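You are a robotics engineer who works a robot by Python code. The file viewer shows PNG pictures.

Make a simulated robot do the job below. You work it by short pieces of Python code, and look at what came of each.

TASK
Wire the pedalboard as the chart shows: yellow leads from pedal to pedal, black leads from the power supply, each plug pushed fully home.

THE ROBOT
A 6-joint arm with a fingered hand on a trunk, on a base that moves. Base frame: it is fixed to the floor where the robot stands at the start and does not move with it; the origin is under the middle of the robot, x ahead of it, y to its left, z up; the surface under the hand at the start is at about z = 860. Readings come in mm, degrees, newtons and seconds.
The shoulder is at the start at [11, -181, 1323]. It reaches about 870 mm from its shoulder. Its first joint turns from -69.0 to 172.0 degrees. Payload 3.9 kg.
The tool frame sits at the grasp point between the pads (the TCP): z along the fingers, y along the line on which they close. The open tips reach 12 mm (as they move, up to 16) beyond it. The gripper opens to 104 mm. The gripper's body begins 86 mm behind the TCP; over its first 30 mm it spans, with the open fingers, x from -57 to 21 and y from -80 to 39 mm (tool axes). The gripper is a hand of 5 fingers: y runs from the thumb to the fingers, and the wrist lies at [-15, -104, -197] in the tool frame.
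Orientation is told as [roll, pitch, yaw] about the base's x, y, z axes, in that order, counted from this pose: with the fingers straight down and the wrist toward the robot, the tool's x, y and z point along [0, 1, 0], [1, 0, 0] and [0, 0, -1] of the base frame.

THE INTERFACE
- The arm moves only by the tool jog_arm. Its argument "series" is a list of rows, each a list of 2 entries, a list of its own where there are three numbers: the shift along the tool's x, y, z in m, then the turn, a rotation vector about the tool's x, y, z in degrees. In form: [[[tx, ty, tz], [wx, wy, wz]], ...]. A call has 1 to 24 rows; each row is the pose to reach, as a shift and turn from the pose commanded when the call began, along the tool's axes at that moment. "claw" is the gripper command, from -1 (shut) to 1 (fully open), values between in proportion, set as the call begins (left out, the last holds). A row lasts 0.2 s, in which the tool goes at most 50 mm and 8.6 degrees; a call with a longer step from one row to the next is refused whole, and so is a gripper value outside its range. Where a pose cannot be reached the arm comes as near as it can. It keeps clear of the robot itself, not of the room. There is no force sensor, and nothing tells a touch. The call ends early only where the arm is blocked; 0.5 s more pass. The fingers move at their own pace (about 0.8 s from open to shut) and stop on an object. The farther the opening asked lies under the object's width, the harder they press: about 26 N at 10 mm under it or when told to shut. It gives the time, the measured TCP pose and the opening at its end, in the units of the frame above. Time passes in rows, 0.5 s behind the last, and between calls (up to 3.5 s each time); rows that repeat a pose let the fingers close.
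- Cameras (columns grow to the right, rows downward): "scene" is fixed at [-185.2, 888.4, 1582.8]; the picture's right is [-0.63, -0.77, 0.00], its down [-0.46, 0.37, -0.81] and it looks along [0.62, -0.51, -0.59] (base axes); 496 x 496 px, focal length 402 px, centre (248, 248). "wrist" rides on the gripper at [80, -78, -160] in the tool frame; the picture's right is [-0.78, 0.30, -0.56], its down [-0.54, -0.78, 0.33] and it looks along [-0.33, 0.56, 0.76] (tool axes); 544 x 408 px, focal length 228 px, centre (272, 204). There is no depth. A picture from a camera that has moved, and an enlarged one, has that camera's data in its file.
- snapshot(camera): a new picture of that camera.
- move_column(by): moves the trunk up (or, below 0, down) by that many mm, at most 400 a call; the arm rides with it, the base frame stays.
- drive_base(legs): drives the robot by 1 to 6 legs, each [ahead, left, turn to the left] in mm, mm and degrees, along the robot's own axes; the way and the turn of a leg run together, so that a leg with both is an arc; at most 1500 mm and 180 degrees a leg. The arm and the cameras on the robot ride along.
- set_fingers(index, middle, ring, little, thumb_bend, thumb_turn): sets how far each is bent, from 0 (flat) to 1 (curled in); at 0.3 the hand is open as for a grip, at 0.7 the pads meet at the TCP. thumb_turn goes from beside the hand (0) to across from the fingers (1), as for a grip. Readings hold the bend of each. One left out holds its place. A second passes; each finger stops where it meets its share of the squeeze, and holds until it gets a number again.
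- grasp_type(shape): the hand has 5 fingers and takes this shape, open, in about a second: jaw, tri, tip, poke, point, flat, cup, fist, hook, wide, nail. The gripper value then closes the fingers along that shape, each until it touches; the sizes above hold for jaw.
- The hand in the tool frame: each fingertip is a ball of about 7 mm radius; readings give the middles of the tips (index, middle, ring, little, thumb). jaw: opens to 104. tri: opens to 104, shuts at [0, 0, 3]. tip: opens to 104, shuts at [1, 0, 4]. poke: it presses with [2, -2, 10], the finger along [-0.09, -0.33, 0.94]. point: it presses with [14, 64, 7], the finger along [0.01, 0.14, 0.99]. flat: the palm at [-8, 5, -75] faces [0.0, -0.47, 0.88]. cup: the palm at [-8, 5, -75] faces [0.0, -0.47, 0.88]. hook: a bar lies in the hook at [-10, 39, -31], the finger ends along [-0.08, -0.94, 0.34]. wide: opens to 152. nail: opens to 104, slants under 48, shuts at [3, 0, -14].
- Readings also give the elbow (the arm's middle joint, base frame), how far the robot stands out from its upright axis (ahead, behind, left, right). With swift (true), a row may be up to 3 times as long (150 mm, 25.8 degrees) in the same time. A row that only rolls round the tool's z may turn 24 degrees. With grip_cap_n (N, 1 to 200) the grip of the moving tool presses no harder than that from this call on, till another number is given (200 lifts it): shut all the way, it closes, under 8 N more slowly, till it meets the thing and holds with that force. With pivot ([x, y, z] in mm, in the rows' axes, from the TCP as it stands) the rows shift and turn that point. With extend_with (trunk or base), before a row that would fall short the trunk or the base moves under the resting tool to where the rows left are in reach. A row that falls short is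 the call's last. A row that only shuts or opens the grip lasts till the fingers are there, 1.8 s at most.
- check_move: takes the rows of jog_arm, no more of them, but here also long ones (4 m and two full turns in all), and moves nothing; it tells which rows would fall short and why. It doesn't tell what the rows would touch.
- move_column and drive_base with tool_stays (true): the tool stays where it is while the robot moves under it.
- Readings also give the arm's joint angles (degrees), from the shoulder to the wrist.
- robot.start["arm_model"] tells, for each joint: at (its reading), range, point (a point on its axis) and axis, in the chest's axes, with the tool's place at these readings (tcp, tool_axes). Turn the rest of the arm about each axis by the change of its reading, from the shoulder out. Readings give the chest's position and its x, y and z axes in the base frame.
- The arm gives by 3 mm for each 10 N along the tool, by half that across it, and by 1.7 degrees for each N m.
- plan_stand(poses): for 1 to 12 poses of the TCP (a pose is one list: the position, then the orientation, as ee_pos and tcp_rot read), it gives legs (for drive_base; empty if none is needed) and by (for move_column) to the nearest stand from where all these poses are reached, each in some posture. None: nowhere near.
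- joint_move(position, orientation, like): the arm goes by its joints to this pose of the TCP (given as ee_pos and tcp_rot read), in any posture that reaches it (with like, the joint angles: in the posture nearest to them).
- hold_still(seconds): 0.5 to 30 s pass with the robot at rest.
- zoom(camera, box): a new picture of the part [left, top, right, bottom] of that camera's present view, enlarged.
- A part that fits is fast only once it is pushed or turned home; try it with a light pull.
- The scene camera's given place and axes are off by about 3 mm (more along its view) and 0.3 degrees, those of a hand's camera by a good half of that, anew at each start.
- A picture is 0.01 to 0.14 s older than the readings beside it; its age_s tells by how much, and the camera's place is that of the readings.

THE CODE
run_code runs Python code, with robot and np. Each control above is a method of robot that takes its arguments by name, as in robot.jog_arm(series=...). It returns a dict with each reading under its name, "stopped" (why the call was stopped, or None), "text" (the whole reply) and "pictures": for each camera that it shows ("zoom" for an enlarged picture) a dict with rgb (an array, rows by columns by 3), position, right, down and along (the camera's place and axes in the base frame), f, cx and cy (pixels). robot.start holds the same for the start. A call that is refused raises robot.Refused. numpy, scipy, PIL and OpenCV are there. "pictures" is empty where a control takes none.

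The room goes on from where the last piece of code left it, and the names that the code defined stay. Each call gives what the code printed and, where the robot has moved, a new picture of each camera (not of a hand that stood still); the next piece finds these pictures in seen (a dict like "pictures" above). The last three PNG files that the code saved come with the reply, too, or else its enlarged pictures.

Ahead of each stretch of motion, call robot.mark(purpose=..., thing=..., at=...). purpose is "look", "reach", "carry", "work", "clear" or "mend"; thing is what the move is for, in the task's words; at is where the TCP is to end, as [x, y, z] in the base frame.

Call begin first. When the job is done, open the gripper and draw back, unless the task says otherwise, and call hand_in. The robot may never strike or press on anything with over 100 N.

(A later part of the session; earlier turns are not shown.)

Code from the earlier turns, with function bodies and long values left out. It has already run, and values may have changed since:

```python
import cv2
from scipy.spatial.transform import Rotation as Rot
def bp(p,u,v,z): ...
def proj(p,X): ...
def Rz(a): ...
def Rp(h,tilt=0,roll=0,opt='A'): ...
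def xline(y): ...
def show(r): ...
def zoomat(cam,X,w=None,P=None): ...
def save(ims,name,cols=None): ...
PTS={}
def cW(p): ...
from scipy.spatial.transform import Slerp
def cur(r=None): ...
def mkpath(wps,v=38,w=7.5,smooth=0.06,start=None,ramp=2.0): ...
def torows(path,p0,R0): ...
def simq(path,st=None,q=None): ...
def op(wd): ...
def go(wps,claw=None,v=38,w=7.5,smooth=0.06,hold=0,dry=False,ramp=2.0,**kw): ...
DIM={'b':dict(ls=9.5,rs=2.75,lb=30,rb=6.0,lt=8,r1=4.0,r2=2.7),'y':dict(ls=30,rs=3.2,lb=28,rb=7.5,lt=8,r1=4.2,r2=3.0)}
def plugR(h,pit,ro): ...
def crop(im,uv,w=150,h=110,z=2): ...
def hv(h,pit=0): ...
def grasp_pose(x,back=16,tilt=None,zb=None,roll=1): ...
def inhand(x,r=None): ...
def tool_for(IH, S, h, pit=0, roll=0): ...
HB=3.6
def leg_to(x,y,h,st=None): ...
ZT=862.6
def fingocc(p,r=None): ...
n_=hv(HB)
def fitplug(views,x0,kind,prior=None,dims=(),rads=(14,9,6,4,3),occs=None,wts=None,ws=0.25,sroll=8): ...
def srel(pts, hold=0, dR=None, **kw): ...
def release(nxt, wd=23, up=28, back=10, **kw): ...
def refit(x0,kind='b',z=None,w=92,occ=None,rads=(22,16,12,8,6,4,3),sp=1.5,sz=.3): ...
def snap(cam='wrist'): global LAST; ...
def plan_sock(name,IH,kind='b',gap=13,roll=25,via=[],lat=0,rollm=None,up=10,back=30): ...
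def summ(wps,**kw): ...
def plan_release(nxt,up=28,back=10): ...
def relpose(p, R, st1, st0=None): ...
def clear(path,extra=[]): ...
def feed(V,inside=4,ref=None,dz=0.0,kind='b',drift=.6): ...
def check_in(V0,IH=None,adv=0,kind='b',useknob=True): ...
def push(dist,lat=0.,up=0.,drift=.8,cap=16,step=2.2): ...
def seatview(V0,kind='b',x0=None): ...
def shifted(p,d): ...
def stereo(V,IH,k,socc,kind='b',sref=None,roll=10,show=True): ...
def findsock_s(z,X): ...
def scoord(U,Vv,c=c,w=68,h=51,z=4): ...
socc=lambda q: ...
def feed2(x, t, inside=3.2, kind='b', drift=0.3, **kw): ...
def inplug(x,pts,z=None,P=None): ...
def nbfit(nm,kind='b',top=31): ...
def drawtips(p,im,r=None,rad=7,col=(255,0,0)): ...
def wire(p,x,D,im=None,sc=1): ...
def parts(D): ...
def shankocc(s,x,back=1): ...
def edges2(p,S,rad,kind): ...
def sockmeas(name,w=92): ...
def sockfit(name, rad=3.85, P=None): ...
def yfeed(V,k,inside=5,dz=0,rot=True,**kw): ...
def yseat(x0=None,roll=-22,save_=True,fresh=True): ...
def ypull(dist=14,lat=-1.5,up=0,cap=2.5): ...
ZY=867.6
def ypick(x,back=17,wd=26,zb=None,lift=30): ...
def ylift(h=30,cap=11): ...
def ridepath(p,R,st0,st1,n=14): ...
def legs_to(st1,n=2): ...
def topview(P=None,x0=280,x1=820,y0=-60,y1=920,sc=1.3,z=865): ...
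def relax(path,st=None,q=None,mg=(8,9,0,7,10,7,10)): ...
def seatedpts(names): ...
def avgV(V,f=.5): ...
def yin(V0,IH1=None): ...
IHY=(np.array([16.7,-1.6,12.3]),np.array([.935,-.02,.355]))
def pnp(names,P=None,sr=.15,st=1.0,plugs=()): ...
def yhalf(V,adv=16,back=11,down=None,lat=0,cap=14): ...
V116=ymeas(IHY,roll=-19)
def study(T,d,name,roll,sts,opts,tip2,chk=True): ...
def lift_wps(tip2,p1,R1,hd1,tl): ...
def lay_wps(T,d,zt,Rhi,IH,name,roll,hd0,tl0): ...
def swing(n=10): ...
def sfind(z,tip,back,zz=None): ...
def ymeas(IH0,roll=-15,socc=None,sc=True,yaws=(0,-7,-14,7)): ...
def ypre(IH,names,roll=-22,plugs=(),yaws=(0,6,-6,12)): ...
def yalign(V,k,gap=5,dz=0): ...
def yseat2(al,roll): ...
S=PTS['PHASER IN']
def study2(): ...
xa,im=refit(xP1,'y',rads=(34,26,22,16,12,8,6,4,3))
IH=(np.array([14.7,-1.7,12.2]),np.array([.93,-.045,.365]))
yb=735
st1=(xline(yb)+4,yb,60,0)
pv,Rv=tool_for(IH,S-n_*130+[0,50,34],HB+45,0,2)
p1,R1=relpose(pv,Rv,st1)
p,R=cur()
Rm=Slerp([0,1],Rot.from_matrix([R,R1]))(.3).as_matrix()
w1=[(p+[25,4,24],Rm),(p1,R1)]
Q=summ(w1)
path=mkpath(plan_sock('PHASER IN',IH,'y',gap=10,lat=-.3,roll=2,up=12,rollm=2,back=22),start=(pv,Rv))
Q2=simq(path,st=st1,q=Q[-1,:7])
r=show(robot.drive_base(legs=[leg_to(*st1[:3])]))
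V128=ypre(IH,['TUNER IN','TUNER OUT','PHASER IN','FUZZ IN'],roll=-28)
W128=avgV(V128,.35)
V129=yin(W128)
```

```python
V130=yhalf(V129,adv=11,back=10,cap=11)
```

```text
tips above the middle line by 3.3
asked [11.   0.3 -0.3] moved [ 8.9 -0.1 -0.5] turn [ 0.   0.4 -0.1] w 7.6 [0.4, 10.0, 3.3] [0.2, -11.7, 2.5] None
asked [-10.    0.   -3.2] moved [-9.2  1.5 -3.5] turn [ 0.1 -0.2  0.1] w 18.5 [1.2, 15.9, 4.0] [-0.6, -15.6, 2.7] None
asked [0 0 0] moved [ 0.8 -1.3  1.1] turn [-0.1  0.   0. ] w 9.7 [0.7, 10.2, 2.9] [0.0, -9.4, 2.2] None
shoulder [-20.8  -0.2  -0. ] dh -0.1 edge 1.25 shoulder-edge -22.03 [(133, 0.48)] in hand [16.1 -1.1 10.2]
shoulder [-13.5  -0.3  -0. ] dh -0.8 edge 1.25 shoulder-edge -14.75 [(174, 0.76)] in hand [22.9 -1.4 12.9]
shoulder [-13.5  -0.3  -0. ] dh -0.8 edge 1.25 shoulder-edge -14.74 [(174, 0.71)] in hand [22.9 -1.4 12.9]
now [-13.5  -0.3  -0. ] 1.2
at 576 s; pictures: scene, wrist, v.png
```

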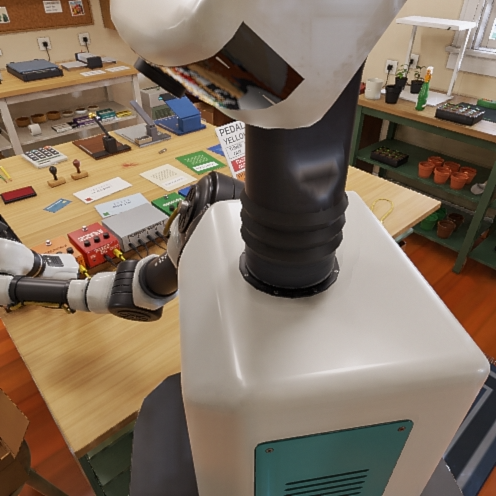

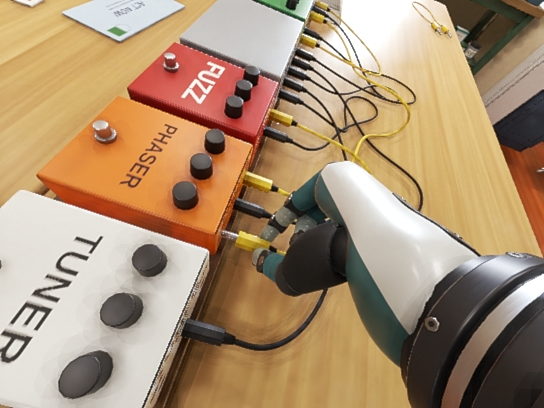

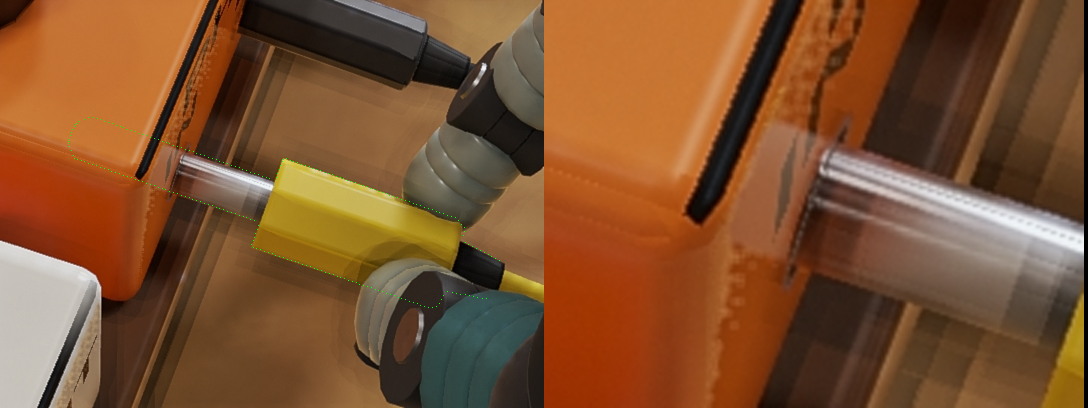

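```python
srel([(1.2,0,-.6),(4,.1,-.8),(7.5,.2,-.8),(11,.4,-.7),(14.5,.5,-.6),(17.5,.6,-.5)],claw=-1,grip_cap_n=22)
V131=yseat2((-4,-8),V130['x'][5])
```

```text
asked [17.5  0.6 -0.5] moved [9.8 0.5 1.2] turn [-0.   0.6 -0.5] w 9.7 [1.2, 10.8, 2.6] [-6.2, -9.2, 0.5] None
shoulder [-4.  -0.8 -0. ] dh 0.1 edge 1.6 shoulder-edge -5.6 [(76, 0.27)] in hand [22.1 -0.9 14.3]
shoulder [-11.   -0.9  -0. ] dh -0.4 edge 1.6 shoulder-edge -12.62 [(147, 0.52)] in hand [15.5 -0.3 11.9]
at 578 s; pictures: scene, wrist, v.png
```

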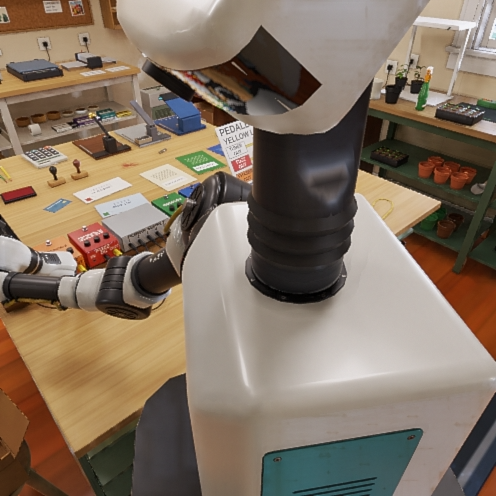

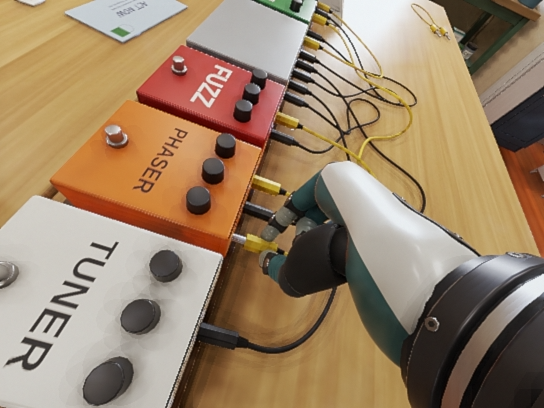

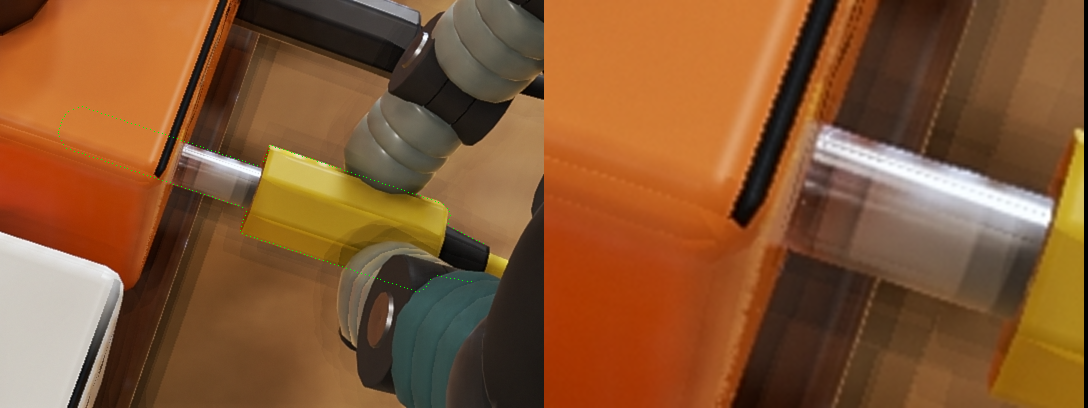

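```python
robot.mark(purpose='mend',thing="yellow plug binding in PHASER IN: grip it again on its middle line",at=[712,763,904])
srel([(-3.5,0,0),(-7,-.2,-.5),(-9.5,-.5,-1.4),(-10.7,-.6,-2.1)],claw=op(17),grip_cap_n=24)
V132=yseat2((-11,),V130['x'][5])
k,ims=pnp(['TUNER IN','TUNER OUT','FUZZ IN'],plugs=[('TUNER DC','b'),('PHASER OUT','y')])
def delta(x,k=np.zeros(3)):
    ih=inhand(np.r_[x[:3]+[0,0,k[2]],x[3:]]);return round((ih[0][2]-(ih[0][0]-1)*ih[1][2]/ih[1][0]-3.3)*ih[1][0],1)
print('above the middle line',delta(V132['x']),delta(V132['x'],k),LAST['fingertips'][0],LAST['fingertips'][4])
```

```text
asked [-10.7  -0.6  -2.1] moved [-2.6 -0.1 -4.1] turn [ 0.  -0.5  0.5] w 15.9 [0.1, 13.4, 4.3] [-5.6, -14.2, 2.3] None
shoulder [-8.2 -1.9 -0.1] dh -0.3 edge -0.45 shoulder-edge -7.72 [(178, 0.81)] in hand [20.9 -1.2  8.2]
TUNER IN [-16.1 -19.8] 0.22; TUNER OUT [-11.9 -18.6] 0.16; FUZZ IN [ -0.  -18.9] 0.04; 
TUNER DC [ 2.5 -1.8  0. ] dh 0.7 [(160, 0.29)] camera left/up -0.019
PHASER OUT [ 2.8 -2.2  0. ] dh -1.0 [(96, 0.42)] camera left/up 0.717
socket in the picture frame (along,left,up) [ 2.1 -1.4  1.2] +- [0.2 0.1 0.3] res [ 0.3 -0.5 -0.2  0.5  1.8 -0.3]
above the middle line -2.4 -3.6 [0.1, 13.4, 4.3] [-5.6, -14.2, 2.3]
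at 579 s; pictures: scene, wrist, v.png
```

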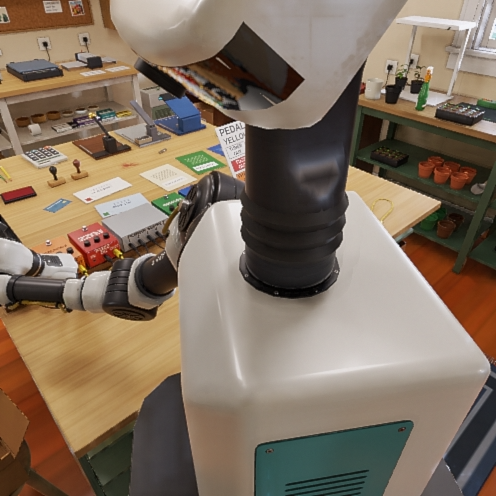

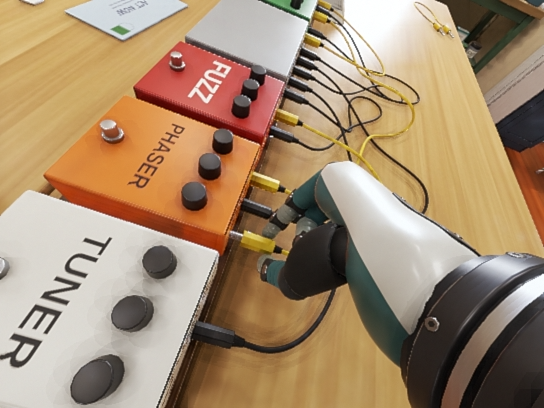

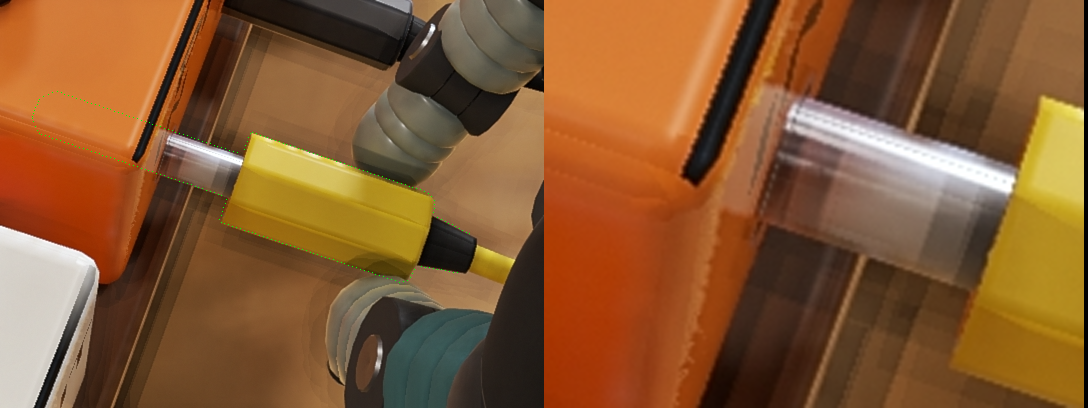

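```python
robot.mark(purpose='work',thing="push the yellow plug home in PHASER IN",at=[726,763,905])
srel([(1,0,1.2),(2,0,2.1)])
srel([(0,0,0)],claw=-1,grip_cap_n=26)
push(15,lat=0,up=0.3,drift=.5,cap=26,step=2.5)
V133=yseat2((-2,-6),V130['x'][5]);print(delta(V133['x']))
```

```text
asked [2.  0.  2.1] moved [-0.9  2.1  3.4] turn [ 0.1 -0.  -0.1] w 17.7 [0.1, 13.4, 4.3] [-5.7, -12.6, 1.3] None
asked [0 0 0] moved [-0.2 -0.1 -0.2] turn [-0.2  0.   0. ] w 11.9 [1.6, 10.8, 4.4] [-0.2, -12.2, 3.2] None
asked [15.   0.5  0.3] moved [12.2 -0.8  0.7] turn [ 0.1  0.3 -0.4] w 8.1 [1.4, 10.1, 4.2] [-6.7, -10.9, 0.2] None
shoulder [-3.9 -1.4 -0. ] dh 0.0 edge 1.9 shoulder-edge -5.78 [(92, 0.29)] in hand [11.7 -1.   8.9]
shoulder [-3.9 -1.4 -0. ] dh 0.0 edge 2.3 shoulder-edge -6.17 [(92, 0.32)] in hand [11.7 -1.   8.9]
1.5
at 582 s; pictures: scene, wrist, v.png
```

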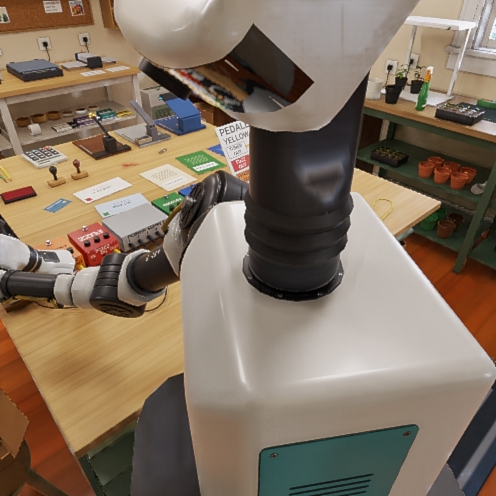

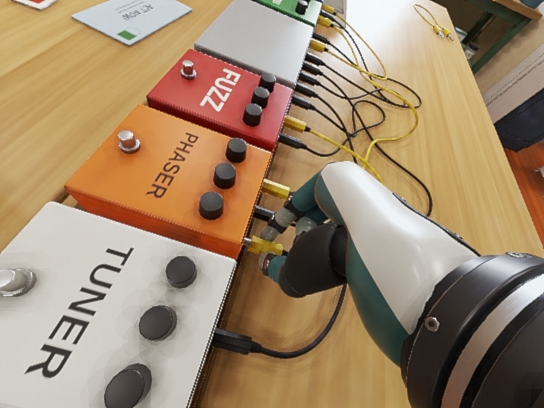

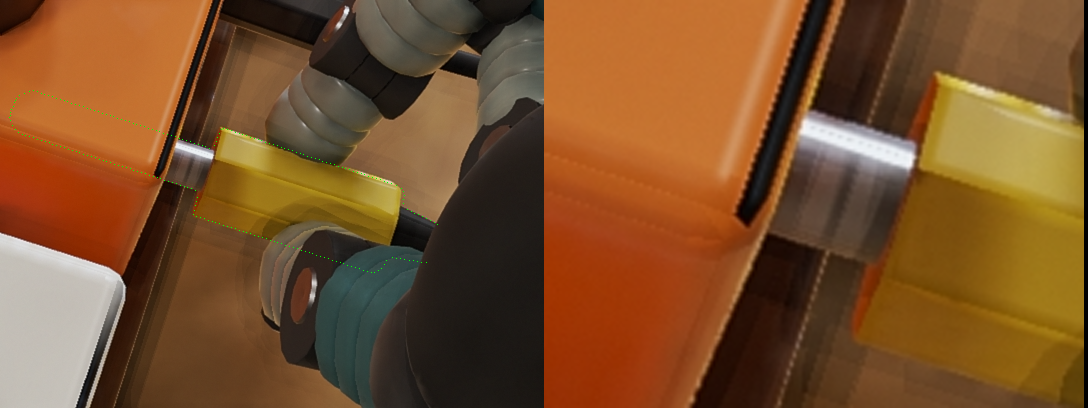

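```python
push(9,lat=0,up=-0.4,drift=.7,cap=26,step=1.8)
V134=yseat2((1.5,-2),V130['x'][5])
```

```text
asked [ 9.   0.7 -0.4] moved [5.5 0.6 1.1] turn [-0.   0.1 -0.2] w 8.0 [1.4, 10.1, 4.2] [-6.2, -10.0, 1.5] None
shoulder [ 1.  -0.7  0. ] dh 0.5 edge 1.65 shoulder-edge -0.65 [(50, 0.15)] in hand [11.6 -1.   8.8]
shoulder [ 1.  -0.7 -0. ] dh 0.5 edge 1.65 shoulder-edge -0.65 [(51, 0.2)] in hand [11.6 -1.   8.8]
at 583 s; pictures: scene, wrist, v.png
```

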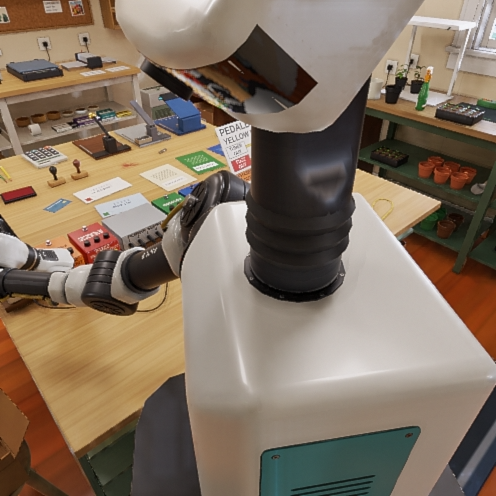

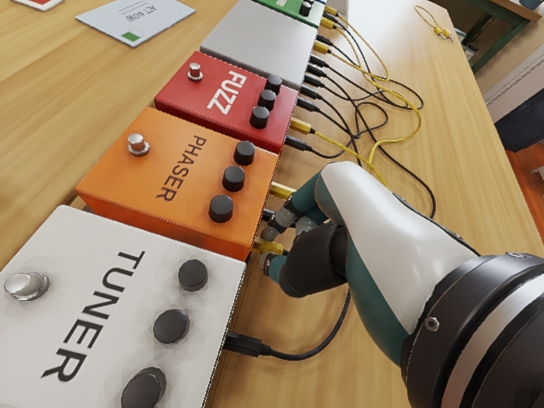

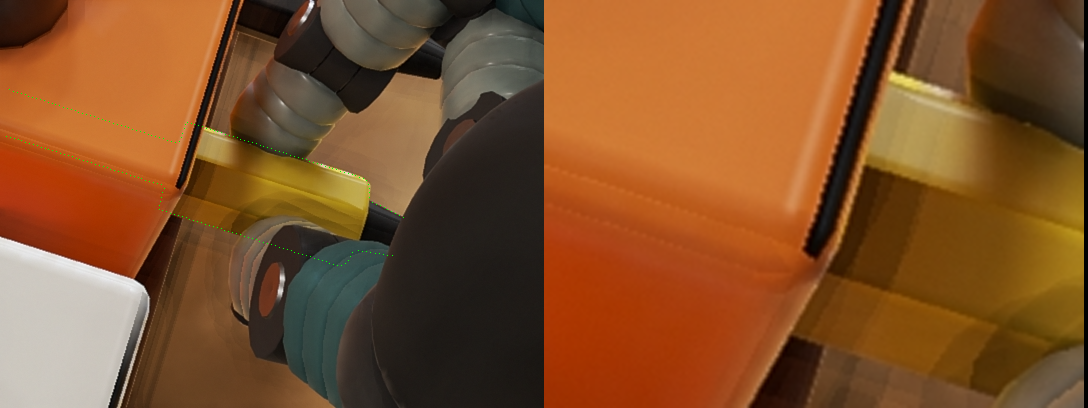

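```python
robot.mark(purpose='work',thing="light pull on the yellow plug in PHASER IN",at=[722,763,904])
ypull(18,-1.2,up=-.3)
V135=yseat2((1,),V130['x'][5])
o,ims=seatedpts([('TUNER DC','b'),('PHASER OUT','y')])
zC=zoomat('wrist',np.array([440,-170,866.]),60)
save([V135['im'],crop(V135['a']['rgb'],proj(cW(V135['a']),S),90,68,3),ims[1],zC],'v.png',2)
```

```text
asked [-18.   -1.2  -0.3] moved [-10.9  -0.2  -2.1] turn [ 0.2 -0.6  0.6] w 9.7 [0.4, 12.1, 4.7] [-1.5, -13.7, 3.7] None
shoulder [ 1.  -0.3 -0. ] dh -1.2 edge 1.2 shoulder-edge -0.23 [(101, 0.24)] in hand [22.4 -1.9 11.3]
TUNER DC [ 0.3 -0.3 -0. ] dh 0.7 [(173, 0.22)] camera left/up -0.015
PHASER OUT [ 0.8 -0.4  0. ] dh -0.3 [(89, 0.2)] camera left/up 0.711
at 585 s; pictures: scene, wrist, v.png
```

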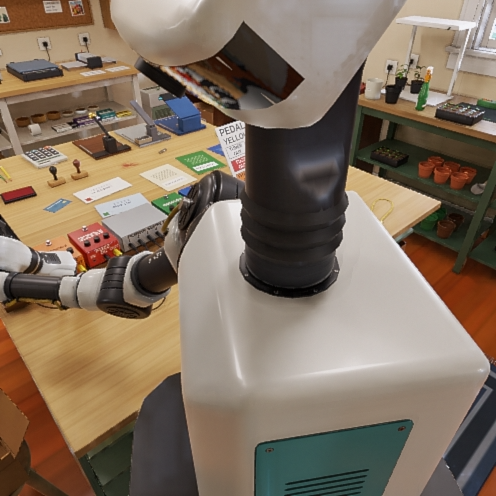

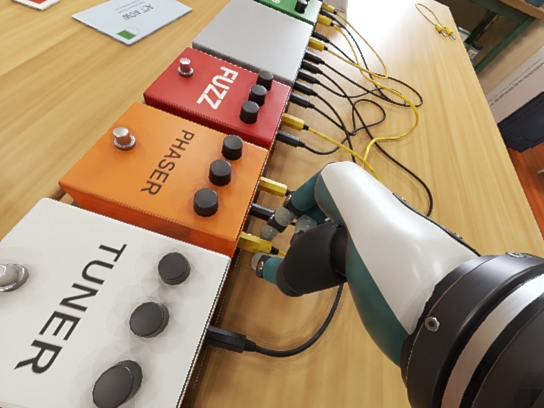

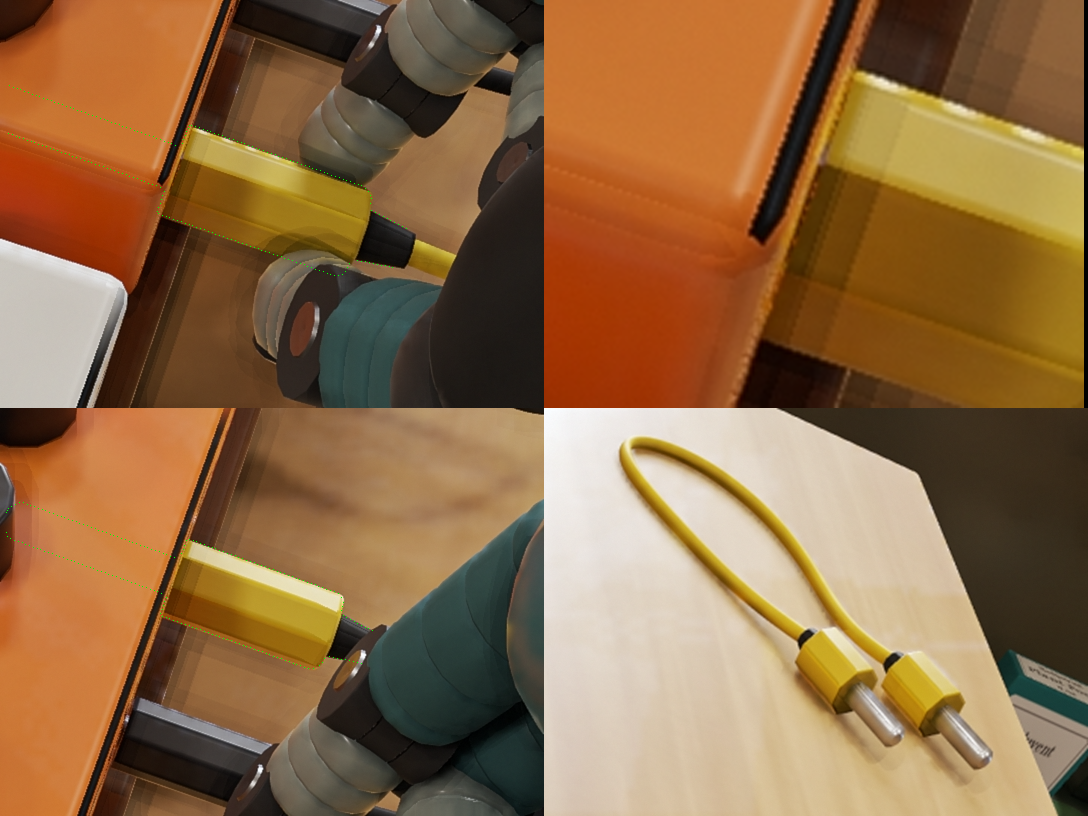

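```python
zc=cW(zC);a=bp(zc,893-544,738-408,ZY);b=bp(zc,803-544,636-408,ZY);print(a,b)
w=cW(V116['full']);a=bp(w,50,345,ZY);b=bp(w,155,334,ZY);d=(a-b)/np.linalg.norm(a-b);xC=np.r_[(a+b)/2+d*2.8,np.degrees(np.arctan2(d[1],d[0])),0,-12];print(xC,np.linalg.norm(a-b))
pg,Rg=grasp_pose(xC*[1,1,1,1,0,0],18,22,ZT+6,0);ph=pg-Rg[:,2]*20+[0,0,38]
def lift_wps(p,R,p1,R1,hd1,tl):
    h0=np.degrees(np.arctan2(R[1,0],R[0,0]));Ra=Rp(h0+(hd1-h0)*.45,22+(tl-22)*.3,0);Rb=Rp(h0+(hd1-h0)*.95,22+(tl-22)*.85,0)
    return [(p+[10,8,35],R),(p*.35+p1*[.65,.65,0]+[0,0,1075-.35*p[2]],Ra),(p1*[1,1,0]+[0,0,1240],Rb),(p1*[1,1,0]+[0,0,1284],R1)]
def study3():
  p,R=cur()
  for yb,yl,hb,T in ((-265,585,60,(477,805)),(-265,580,60,(480,805)),(-245,580,58,(485,805))):
    stp=(xline(yb)+2,yb,hb,0);stl=(xline(yl)+2,yl,hb,0);p1,R1=relpose(ph,Rg,stp)
    pm=p*.6+p1*.4+[0,35,0];pm[2]=965;Rm=Slerp([0,1],Rot.from_matrix([R,R1]))(.3).as_matrix()
    Q=simq(mkpath(plan_release([(pm,Rm),(p1,R1)])));qa=simq([(pg,Rg)],st=stp,q=Q[-1,:7])[-1]
    pp,RR=relpose(pg,Rg,stp);c=robot.check_move(series=torows(mkpath(plan_release([(pm,Rm),(p1,R1),(pp,RR)]),v=49,w=8.5,ramp=1),p,R))['text'][:70].split('\n')[0]
    print(yb,hb,p1.round(),'swing j2',Q[:,1].max().round(),'j4',Q[:,3].max().round(),Q[:,7].max().round(1),'grasp',qa.round(),c)
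    for hd,tl in ((64,69),(55,66)):
        pH,RH=np.r_[T,1322]+hv(hd)*22,Rp(hd,tl,0);pa,Ra=relpose(pH,RH,stl,stp)
        Q1=simq(mkpath(lift_wps(pg+[0,0,30],Rg,pa,Ra,hd,tl)+[(pa,Ra)],start=(pg+[0,0,30],Rg)),st=stp,q=qa[:7])
        Q2=simq(mkpath(lay_wps(T,-55,1297,RH,IHY,'FUZZ IN',2,hd,tl),start=(pH,RH),v=30,smooth=.03)+[tool_for(IHY,PTS['FUZZ IN']+n_*8,HB,0,2)],st=stl,q=Q1[-1,:7])
        print('   ',hd,tl,pa.round(),'lift',Q1.min(0)[[1,5]].round(),Q1.max(0)[[1,3,7]].round(1),'lay',Q2.min(0)[[1,5]].round(),Q2.max(0)[[3,6,7]].round(1),'home j4',Q2[-1,3].round())
study3()
```

```text
[413.4 -86.3 867.6] [ 442.1 -143.9  867.6]
[ 424.5 -114.6  867.6  115.5    0.   -12. ] 66.10972146479574
-265 60 [395. 859. 928.] swing j2 37.0 j4 135.0 0.0 grasp [-32.  23.   0. 125.   2. -53.  61.   0.] every row is in reach
    64 69 [ 526.  -25. 1322.] lift [   0. -101.] [ 38.2 141.8   0. ] lay [   1. -111.] [140.8 172.   17.4] home j4 37.0
    55 66 [ 529.  -27. 1322.] lift [ -7. -99.] [ 35.6 140.2   0. ] lay [  -6. -112.] [134.7 168.2   2.3] home j4 37.0
-265 60 [395. 859. 928.] swing j2 37.0 j4 135.0 0.0 grasp [-32.  23.   0. 125.   2. -53.  61.   0.] every row is in reach
    64 69 [ 529.  -20. 1322.] lift [   0. -100.] [ 37.6 141.    0. ] lay [   1. -110.] [138.6 172.   12.2] home j4 35.0
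    55 66 [ 532.  -22. 1322.] lift [ -7. -98.] [ 35.4 139.6   0. ] lay [  -6. -112.] [133.5 159.7   0. ] home j4 35.0
-245 58 [392. 854. 928.] swing j2 42.0 j4 135.0 0.0 grasp [-33.  25.   0. 126.   3. -51.  61.   0.] every row is in reach
    64 69 [ 533.   -0. 1322.] lift [ -2. -98.] [ 39.7 139.8   0. ] lay [  -2. -108.] [136.2 150.    0. ] home j4 31.0
    55 66 [ 536.   -2. 1322.] lift [ -9. -97.] [ 38.  139.4   0. ] lay [  -9. -110.] [131.1 144.2   0. ] home j4 31.0
at 585 s; pictures: scene, wrist
```

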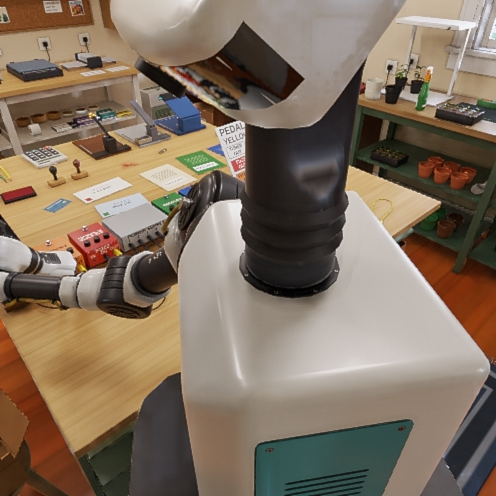

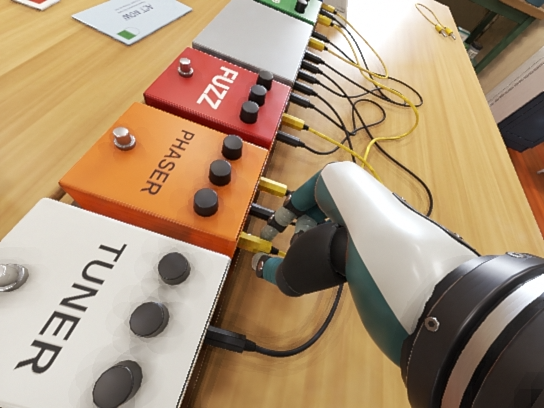

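```python
stp=(xline(-255)+0,-255,59,0);p,R=cur();ph=pg-Rg[:,2]*20+[0,0,42];p1,R1=relpose(ph,Rg,stp)
pm=p*.6+p1*.4+[0,30,0];pm[2]=965;Rm=Slerp([0,1],Rot.from_matrix([R,R1]))(.3).as_matrix()
Q=summ(plan_release([(pm,Rm),(p1,R1)]));assert Q[:,7].max()<.5 and Q[:,1].max()<66
robot.mark(purpose='clear',thing="yellow plug in PHASER IN",at=[round(v) for v in p1])
release([(pm,Rm),(p1,R1)],wd=19)
robot.mark(purpose='reach',thing="first plug of the last short yellow lead (FUZZ IN to TUNER OUT)",at=[round(v) for v in pg])
r=show(robot.drive_base(legs=[leg_to(*stp[:3])]))
snap();snap('scene')
xa,im=refit(xC,'y',rads=(34,26,22,16,12,8,6,4,3))
z=robot.zoom(camera='scene',box=[0,150,330,480])['pictures']['zoom']
save([im],'v.png');save([topview(z)],'w.png')
```

```text
20 min [ -38.2   28.1    0.    56.   -12.3 -108.4   78.1    0. ] max [ 27.9  41.6   0.  135.2   3.6 -55.7 137.    0. ] step 10.540583240342542
t 591.0 stopped None pos [395.2, 857.4, 932.5] rot [21.9, 0.1, 26.6] w 19.9 q [-36.3, 39.3, 0.0, 134.8, 4.4, -56.8, 74.9] base [-29.7, 734.1, 59.8] trunk [-425.0, 32.0]
t 598.2 stopped None pos [431.0, -143.4, 931.5] rot [22.1, 0.1, 25.0] w 19.9 q [-36.1, 38.9, 0.0, 134.7, 4.4, -57.0, 74.5] base [-1.4, -257.2, 58.2] trunk [-425.0, 32.0]
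plug [ 423.4 -113.4  867.6  115.3   -0.   -12.7] moved [-1.1  1.2 -0.  -0.1] [(213, 0.45)]
at 598 s; pictures: scene, wrist, v.png, w.png
```

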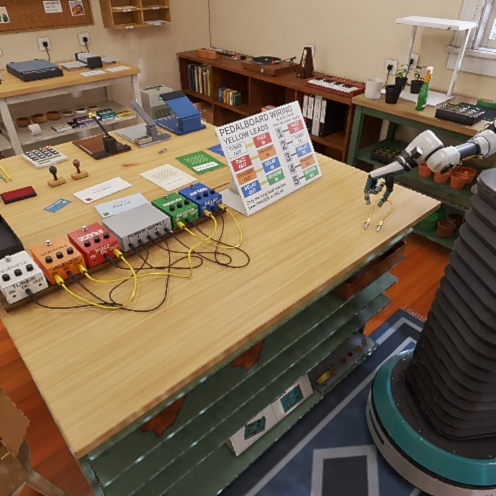

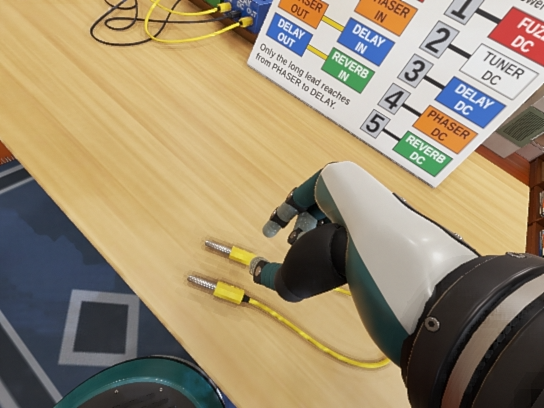

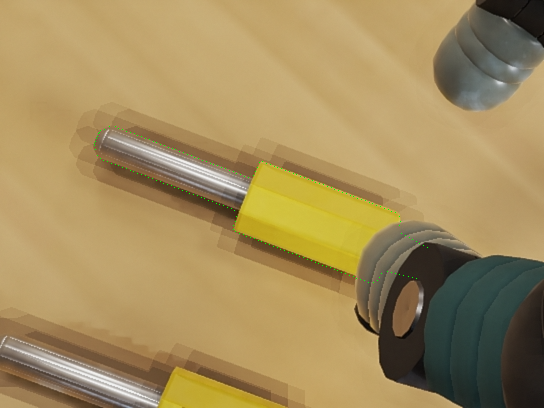

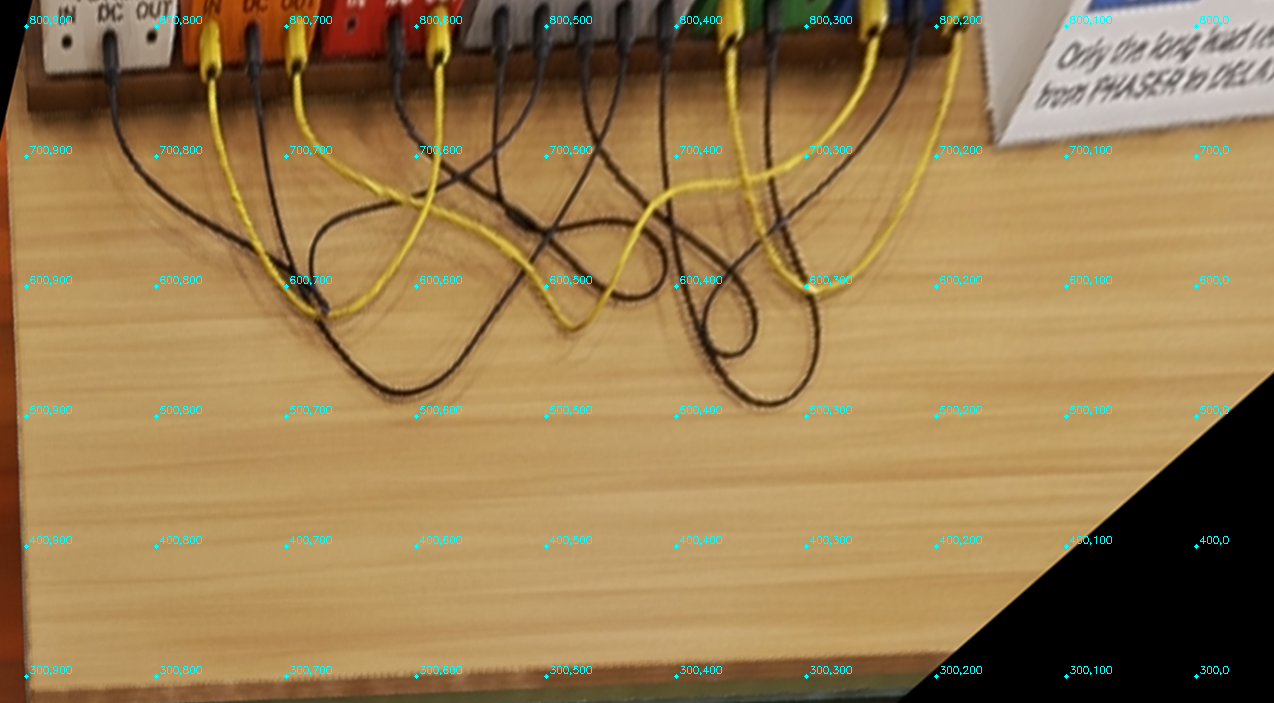

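```python
S=PTS['FUZZ IN']
pg=ypick(xa,back=17.5,wd=23,zb=ZT+5.0)
robot.mark(purpose='carry',thing="last short yellow lead's first plug to FUZZ IN",at=[694,658,908])
ylift()
V136=ymeas(IHY,roll=-12)
IH=inhand(V136['x1'])
TT=(484,812);dd=-57;hdH,tlH=55,67;stl=(xline(592)+3,592,59,0)
pH,RH=np.r_[TT,1322]+hv(hdH)*22,Rp(hdH,tlH,0);pa,Ra=relpose(pH,RH,stl);p,R=cur()
up1=mkpath(lift_wps(p,R,pa,Ra,hdH,tlH),v=34,smooth=.05)
up2=[(np.r_[pa[:2],z_],Ra) for z_ in (1288,1292,1295,1298,1301,1305,1311,1318,1322)]
UP=up1+up2;Q1=simq(UP);print(len(up1),len(UP),Q1.min(0),Q1.max(0))
LAY=mkpath(lay_wps(TT,dd,1297,RH,IH,'FUZZ IN',2,hdH,tlH),start=(pH,RH),v=30,smooth=.03)
Q2=simq(LAY+[tool_for(IH,S+n_*8,HB,0,2)],st=stl,q=Q1[-1,:7]);print(len(LAY),Q2.min(0),Q2.max(0),Q2[-1])
print(robot.check_move(series=torows(UP[:24],p,R))['text'][:100])
```

```text
t 600.2 stopped None pos [432.7, -128.8, 873.7] rot [22.0, 0.4, 25.6] w 22.8 q [-29.3, 23.9, 0.0, 124.2, 4.6, -53.3, 58.4] base [-1.4, -257.0, 58.2] trunk [-425.0, 32.0]
tips [0.1, 17.8, 3.9] [0.1, -21.1, 3.0]
tips at [array([-16.3, -19.6,   2.4]), array([-16.8,  19.3,   3.5])]
t 601.0 stopped None pos [432.6, -129.7, 872.3] rot [21.9, 0.3, 25.6] w 10.0 q [-29.3, 23.9, 0.0, 124.1, 4.6, -53.2, 58.4] base [-1.4, -257.0, 58.2] trunk [-425.0, 32.0]
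tips [0.6, 10.7, 3.7] [-0.1, -13.6, 2.4]
t 603.1 stopped None pos [433.8, -131.3, 899.8] rot [21.9, 0.6, 25.6] w 10.4 q [-30.4, 28.5, 0.0, 129.0, 5.6, -57.0, 62.7] base [-1.4, -257.0, 58.2] trunk [-425.0, 32.0]
[0.9, 9.6, 3.9] [-0.1, -13.6, 2.4]
wrist+prior (array([13.337, -1.195, 12.279]), array([ 0.934, -0.039,  0.355])) [(232, 0.22)] -19
wrist free  (array([13.466, -1.273, 12.13 ]), array([ 0.92 , -0.023,  0.391])) [(227, 0.22)] -21
wrist free  (array([14.747, -2.422,  9.738]), array([ 0.905, -0.007,  0.425])) [(235, 0.22)] 22
stereo      (array([14.127, -1.794, 11.068]), array([ 0.926, -0.03 ,  0.377])) [(236, 0.17), (46, 0.32)]
15 24 [-30.8  -7.3   0.  129.1 -47.1 -97.5  65.8   0. ] [ 39.5  38.9   0.  138.8   8.3 -57.3  84.6   0. ]
22 [ -12.    -6.5    0.    33.8  -46.8 -110.9   81.3    0. ] [ 43.1  62.4   0.  134.   -0.2 -88.7 161.6   0. ] [ 43.1  26.8   0.   33.8 -19.7 -88.7 136.4   0. ]
every row is in reach
fingertips at the last pose, as now bent (base frame): [[535.0, -27.0, 1321.0]
at 603 s; pictures: scene, wrist, v.png
```

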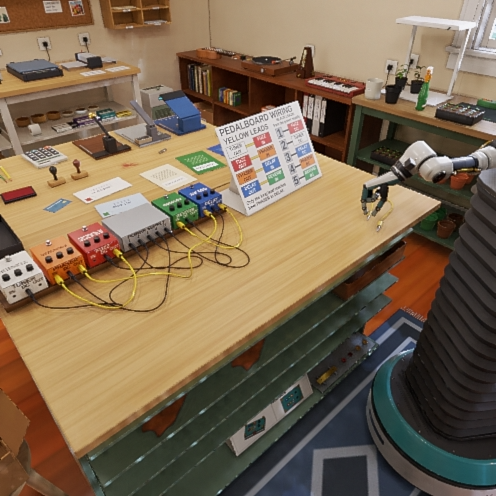

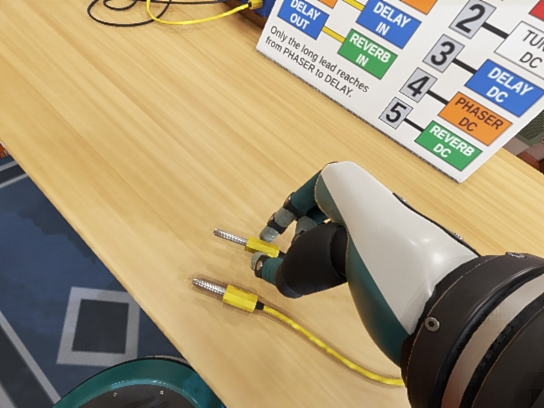

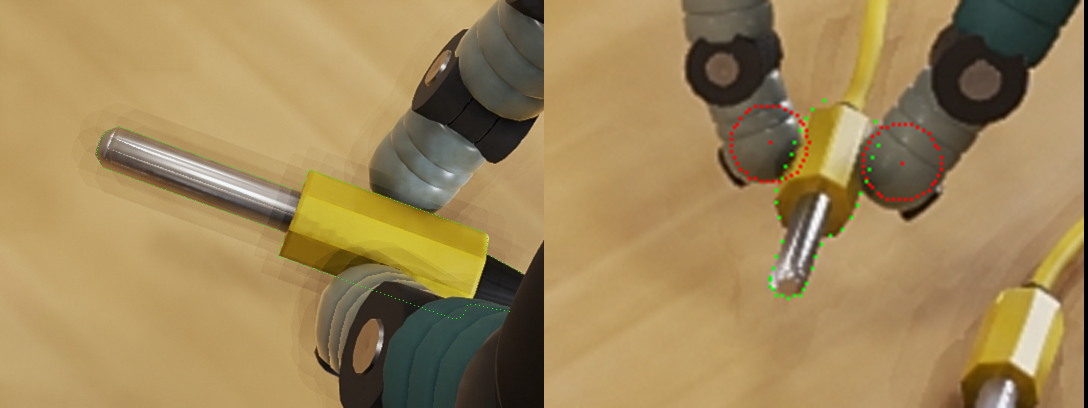

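```python
IH=(np.array([14.2,-1.6,11.4]),np.array([.935,-.02,.355]))
LAY=mkpath(lay_wps(TT,dd,1297,RH,IH,'FUZZ IN',2,hdH,tlH),start=(pH,RH),v=30,smooth=.03)
rowsUP=torows(UP,*cur());leg=leg_to(*stl[:3])
r=show(robot.jog_arm(series=rowsUP));PIC1=r['pictures']
assert not r['stopped'] and r['ee_pos'][2]>1315
r=show(robot.drive_base(legs=[leg]));PIC2=r['pictures']
assert not r['stopped']
r=show(robot.jog_arm(series=torows(LAY,*cur())));print(r['fingertips'][0],r['fingertips'][4])
V137=ypre(IH,['TUNER OUT','FUZZ IN'],roll=-19,plugs=[('PHASER IN','y'),('PHASER DC','b'),('PHASER OUT','y'),('FUZZ OUT','y')])
```

```text
t 609.0 stopped None pos [523.7, -24.6, 1322.4] rot [66.9, 0.0, -35.9] w 10.5 q [39.2, -9.1, 0.0, 129.5, -49.2, -95.5, 79.5] base [-1.4, -257.0, 58.2] trunk [-425.0, 32.0]
t 614.6 stopped None pos [493.1, 826.3, 1322.9] rot [67.0, -0.1, -35.2] w 10.5 q [39.2, -8.9, 0.0, 129.7, -49.1, -95.8, 79.4] base [-20.1, 593.7, 58.7] trunk [-425.0, 32.0]
t 620.2 stopped None pos [691.9, 658.3, 907.7] rot [20.5, 1.9, -87.5] w 8.5 q [28.9, 26.0, 0.0, 58.8, -16.1, -101.2, 136.8] base [-20.1, 593.6, 58.7] trunk [-425.0, 32.0]
[0.9, 9.6, 3.9] [-0.1, -13.2, 1.5]
in hand (array([14.643, -1.588, 11.387]), array([ 0.935, -0.029,  0.355])) [(224, 0.51)] -56 reading minus picture pose [-0.739  0.285  0.321]
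tip rel socket (along,left,up) [-10.9   1.   -0.5] shoulder [-40.5   0.8  -0.3] dh 0.5 pitch -0.2
free    (array([14.859, -2.206,  9.883]), array([ 0.956, -0.058,  0.288])) [(224, 0.41)] -57 [-11.3   2.4   3.2]
free    (array([15.038, -2.55 ,  9.03 ]), array([ 0.965, -0.073,  0.254])) [(225, 0.41)] -14 [-11.5   3.1   5.1]
free    (array([15.021, -2.513,  9.106]), array([ 0.966, -0.076,  0.247])) [(226, 0.41)] -14 [-11.5   3.2   5.2]
tip rel socket (along,left,up) [-11.3   2.4   3.2] shoulder [-40.8   1.4   1.2] dh 2.0 pitch 3.9
FUZZ IN [-0.3 -1. ] 0.21; 
PHASER IN [ 1.1 -0.2  0. ] dh -0.1 [(215, 0.15)] camera left/up -0.174
PHASER DC [0.4 0.1 0. ] dh 1.1 [(193, 0.47)] camera left/up -0.01
PHASER OUT [ 0.8 -0.5  0. ] dh -0.3 [(172, 0.27)] camera left/up 0.154
FUZZ OUT [ 0.9 -0.4  0. ] dh -0.6 [(115, 0.19)] camera left/up 0.706
socket in the picture frame (along,left,up) [ 0.1 -0.1  0.2] +- [0.2 0.2 0.4] res [ 0.2 -0.5  0.3 -0.9  1.4  0.3]
tip against socket [-11.    1.2  -0.7] free [-11.4   2.5   2.9]
at 620 s; pictures: scene, wrist, v.png
```

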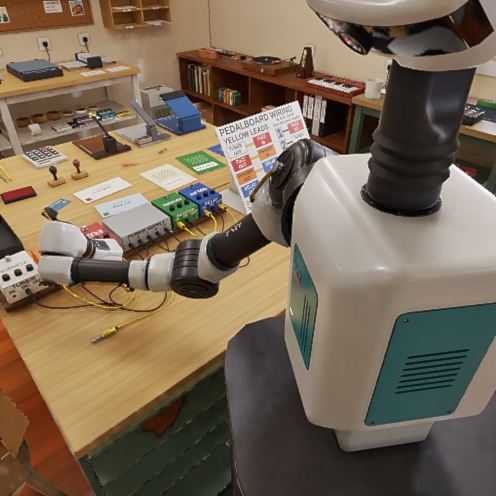

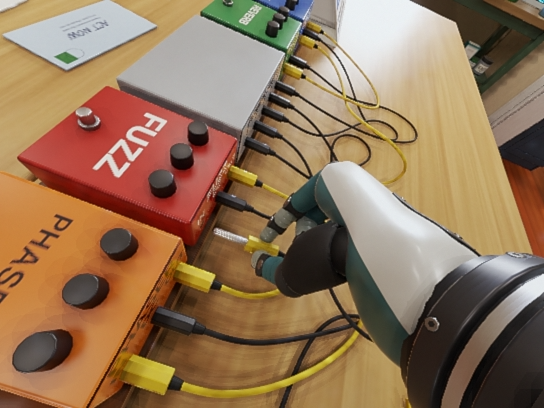

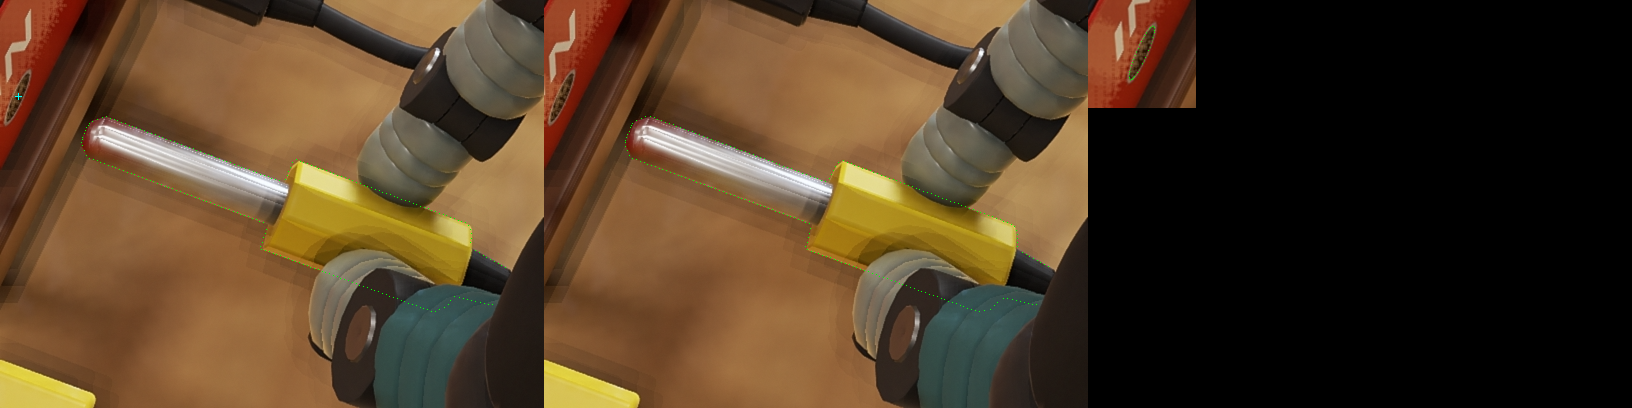

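```python
w=cW(V137['a']);D=DIM['y']
def wire2(p,x,sc=6,box=(60,48),at=0):
    c=proj(p,x[:3]-hv(x[3],x[4])*at);u,v=int(c[0]),int(c[1]);im=cv2.resize(p['rgb'][v-box[1]:v+box[1],u-box[0]:u+box[0]],None,fx=sc,fy=sc,interpolation=cv2.INTER_CUBIC)
    R=plugR(*x[3:6]);bo=parts(D)[1];o=np.array([u-box[0],v-box[1]])
    for ringi in ((0,) if at==0 else (1,2)):
        uv=(proj(p,x[:3]+bo[ringi*8:ringi*8+8]@R.T)-o)*sc
        for i in range(8):
            for t in np.linspace(0,1,5): cv2.circle(im,tuple(np.round(uv[i]*(1-t)+uv[(i+1)%8]*t).astype(int)),2,(0,0,255),-1)
    return im
x3,_,_,e=fitplug([w],V137['xf']+[0,0,0,0,2,43],'y',occs=[fingocc(w)],rads=(6,4,3,3),ws=1,sroll=20);print(x3,e)
c=proj(w,V137['x'][:3]);raw=cv2.resize(w['rgb'][int(c[1])-56:int(c[1])+56,int(c[0])-50:int(c[0])+50],None,fx=5,fy=5,interpolation=cv2.INTER_CUBIC)
save([raw,wire2(w,V137['x'],5,(50,56)),wire2(w,x3,5,(50,56))],'v.png')
print(Rz(HB).T@(w['position']-V137['x'][:3]))
```

```text
[709.7 661.6 904.7   7.6   8.8 -13.8] [(224, 0.37)]
[  3.3  70.3 188.8]
at 620 s; pictures: v.png
```

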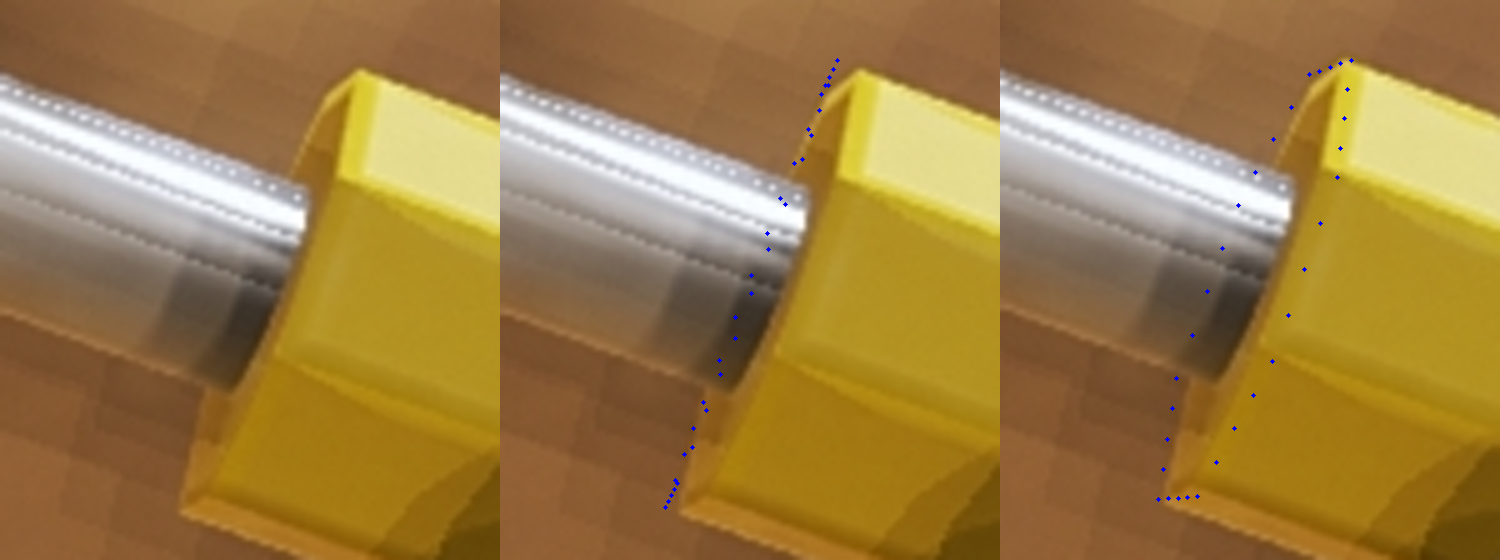

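```python
robot.mark(purpose='work',thing="push the yellow plug home in FUZZ IN",at=[736,660,905])
W137=avgV(V137,1.15);print(W137['x'],W137['t'])
yalign(W137,V137['k'],gap=8.5)
IH=inhand(W137['x'],V137['r'])
V138=ypre(IH,['TUNER OUT','FUZZ IN'],roll=-14,plugs=[('PHASER IN','y'),('PHASER DC','b'),('PHASER OUT','y'),('FUZZ OUT','y')])
```

```text
[709.9 661.2 903.6   5.8   4.5 -57.6] [-11.3   2.6   3.7]
asked [ 2.9 -0.9  0.2] moved [ 5.9 -0.8  0.9] turn [-0.2  4.2 -2.2] w 8.5 [0.9, 9.6, 3.9] [-0.1, -13.2, 1.5] None
in hand (array([15.246, -2.257,  9.652]), array([ 0.959, -0.058,  0.277])) [(234, 0.45)] -13 reading minus picture pose [ 0.911  1.168 -1.252]
tip rel socket (along,left,up) [-6.2 -1.3  2.5] shoulder [-35.8  -1.3   2.4] dh -0.2 pitch 0.3
free    (array([15.518, -2.808,  8.314]), array([ 0.974, -0.089,  0.206])) [(226, 0.39)] -14 [-6.4  0.   6.1]
free    (array([15.526, -2.785,  8.382]), array([ 0.974, -0.087,  0.211])) [(229, 0.34)] -14 [-6.3 -0.1  5.9]
free    (array([15.429, -2.618,  8.814]), array([ 0.969, -0.077,  0.234])) [(230, 0.35)] 32 [-6.3 -0.5  4.8]
tip rel socket (along,left,up) [-6.3 -0.1  5.9] shoulder [-35.8  -0.8   3.7] dh 1.4 pitch 4.2
FUZZ IN [-0.9 -9.2] 0.21; 
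PHASER IN [ 1.1 -0.8  0. ] dh -0.6 [(220, 0.75)] camera left/up -0.189
PHASER DC [ 0.6 -0.4  0. ] dh 1.1 [(193, 0.39)] camera left/up -0.025
PHASER OUT [ 1.  -1.3  0. ] dh -0.3 [(165, 0.45)] camera left/up 0.139
FUZZ OUT [ 1.  -2.1  0. ] dh -0.7 [(113, 0.24)] camera left/up 0.691
socket in the picture frame (along,left,up) [ 0.5 -0.9  1.3] +- [0.2 0.2 0.5] res [ 0.3 -0.7  0.5 -1.8  1.   1. ]
tip against socket [-6.7 -0.4  1.2] free [-6.9  0.8  4.6]
at 621 s; pictures: scene, wrist, v.png
```

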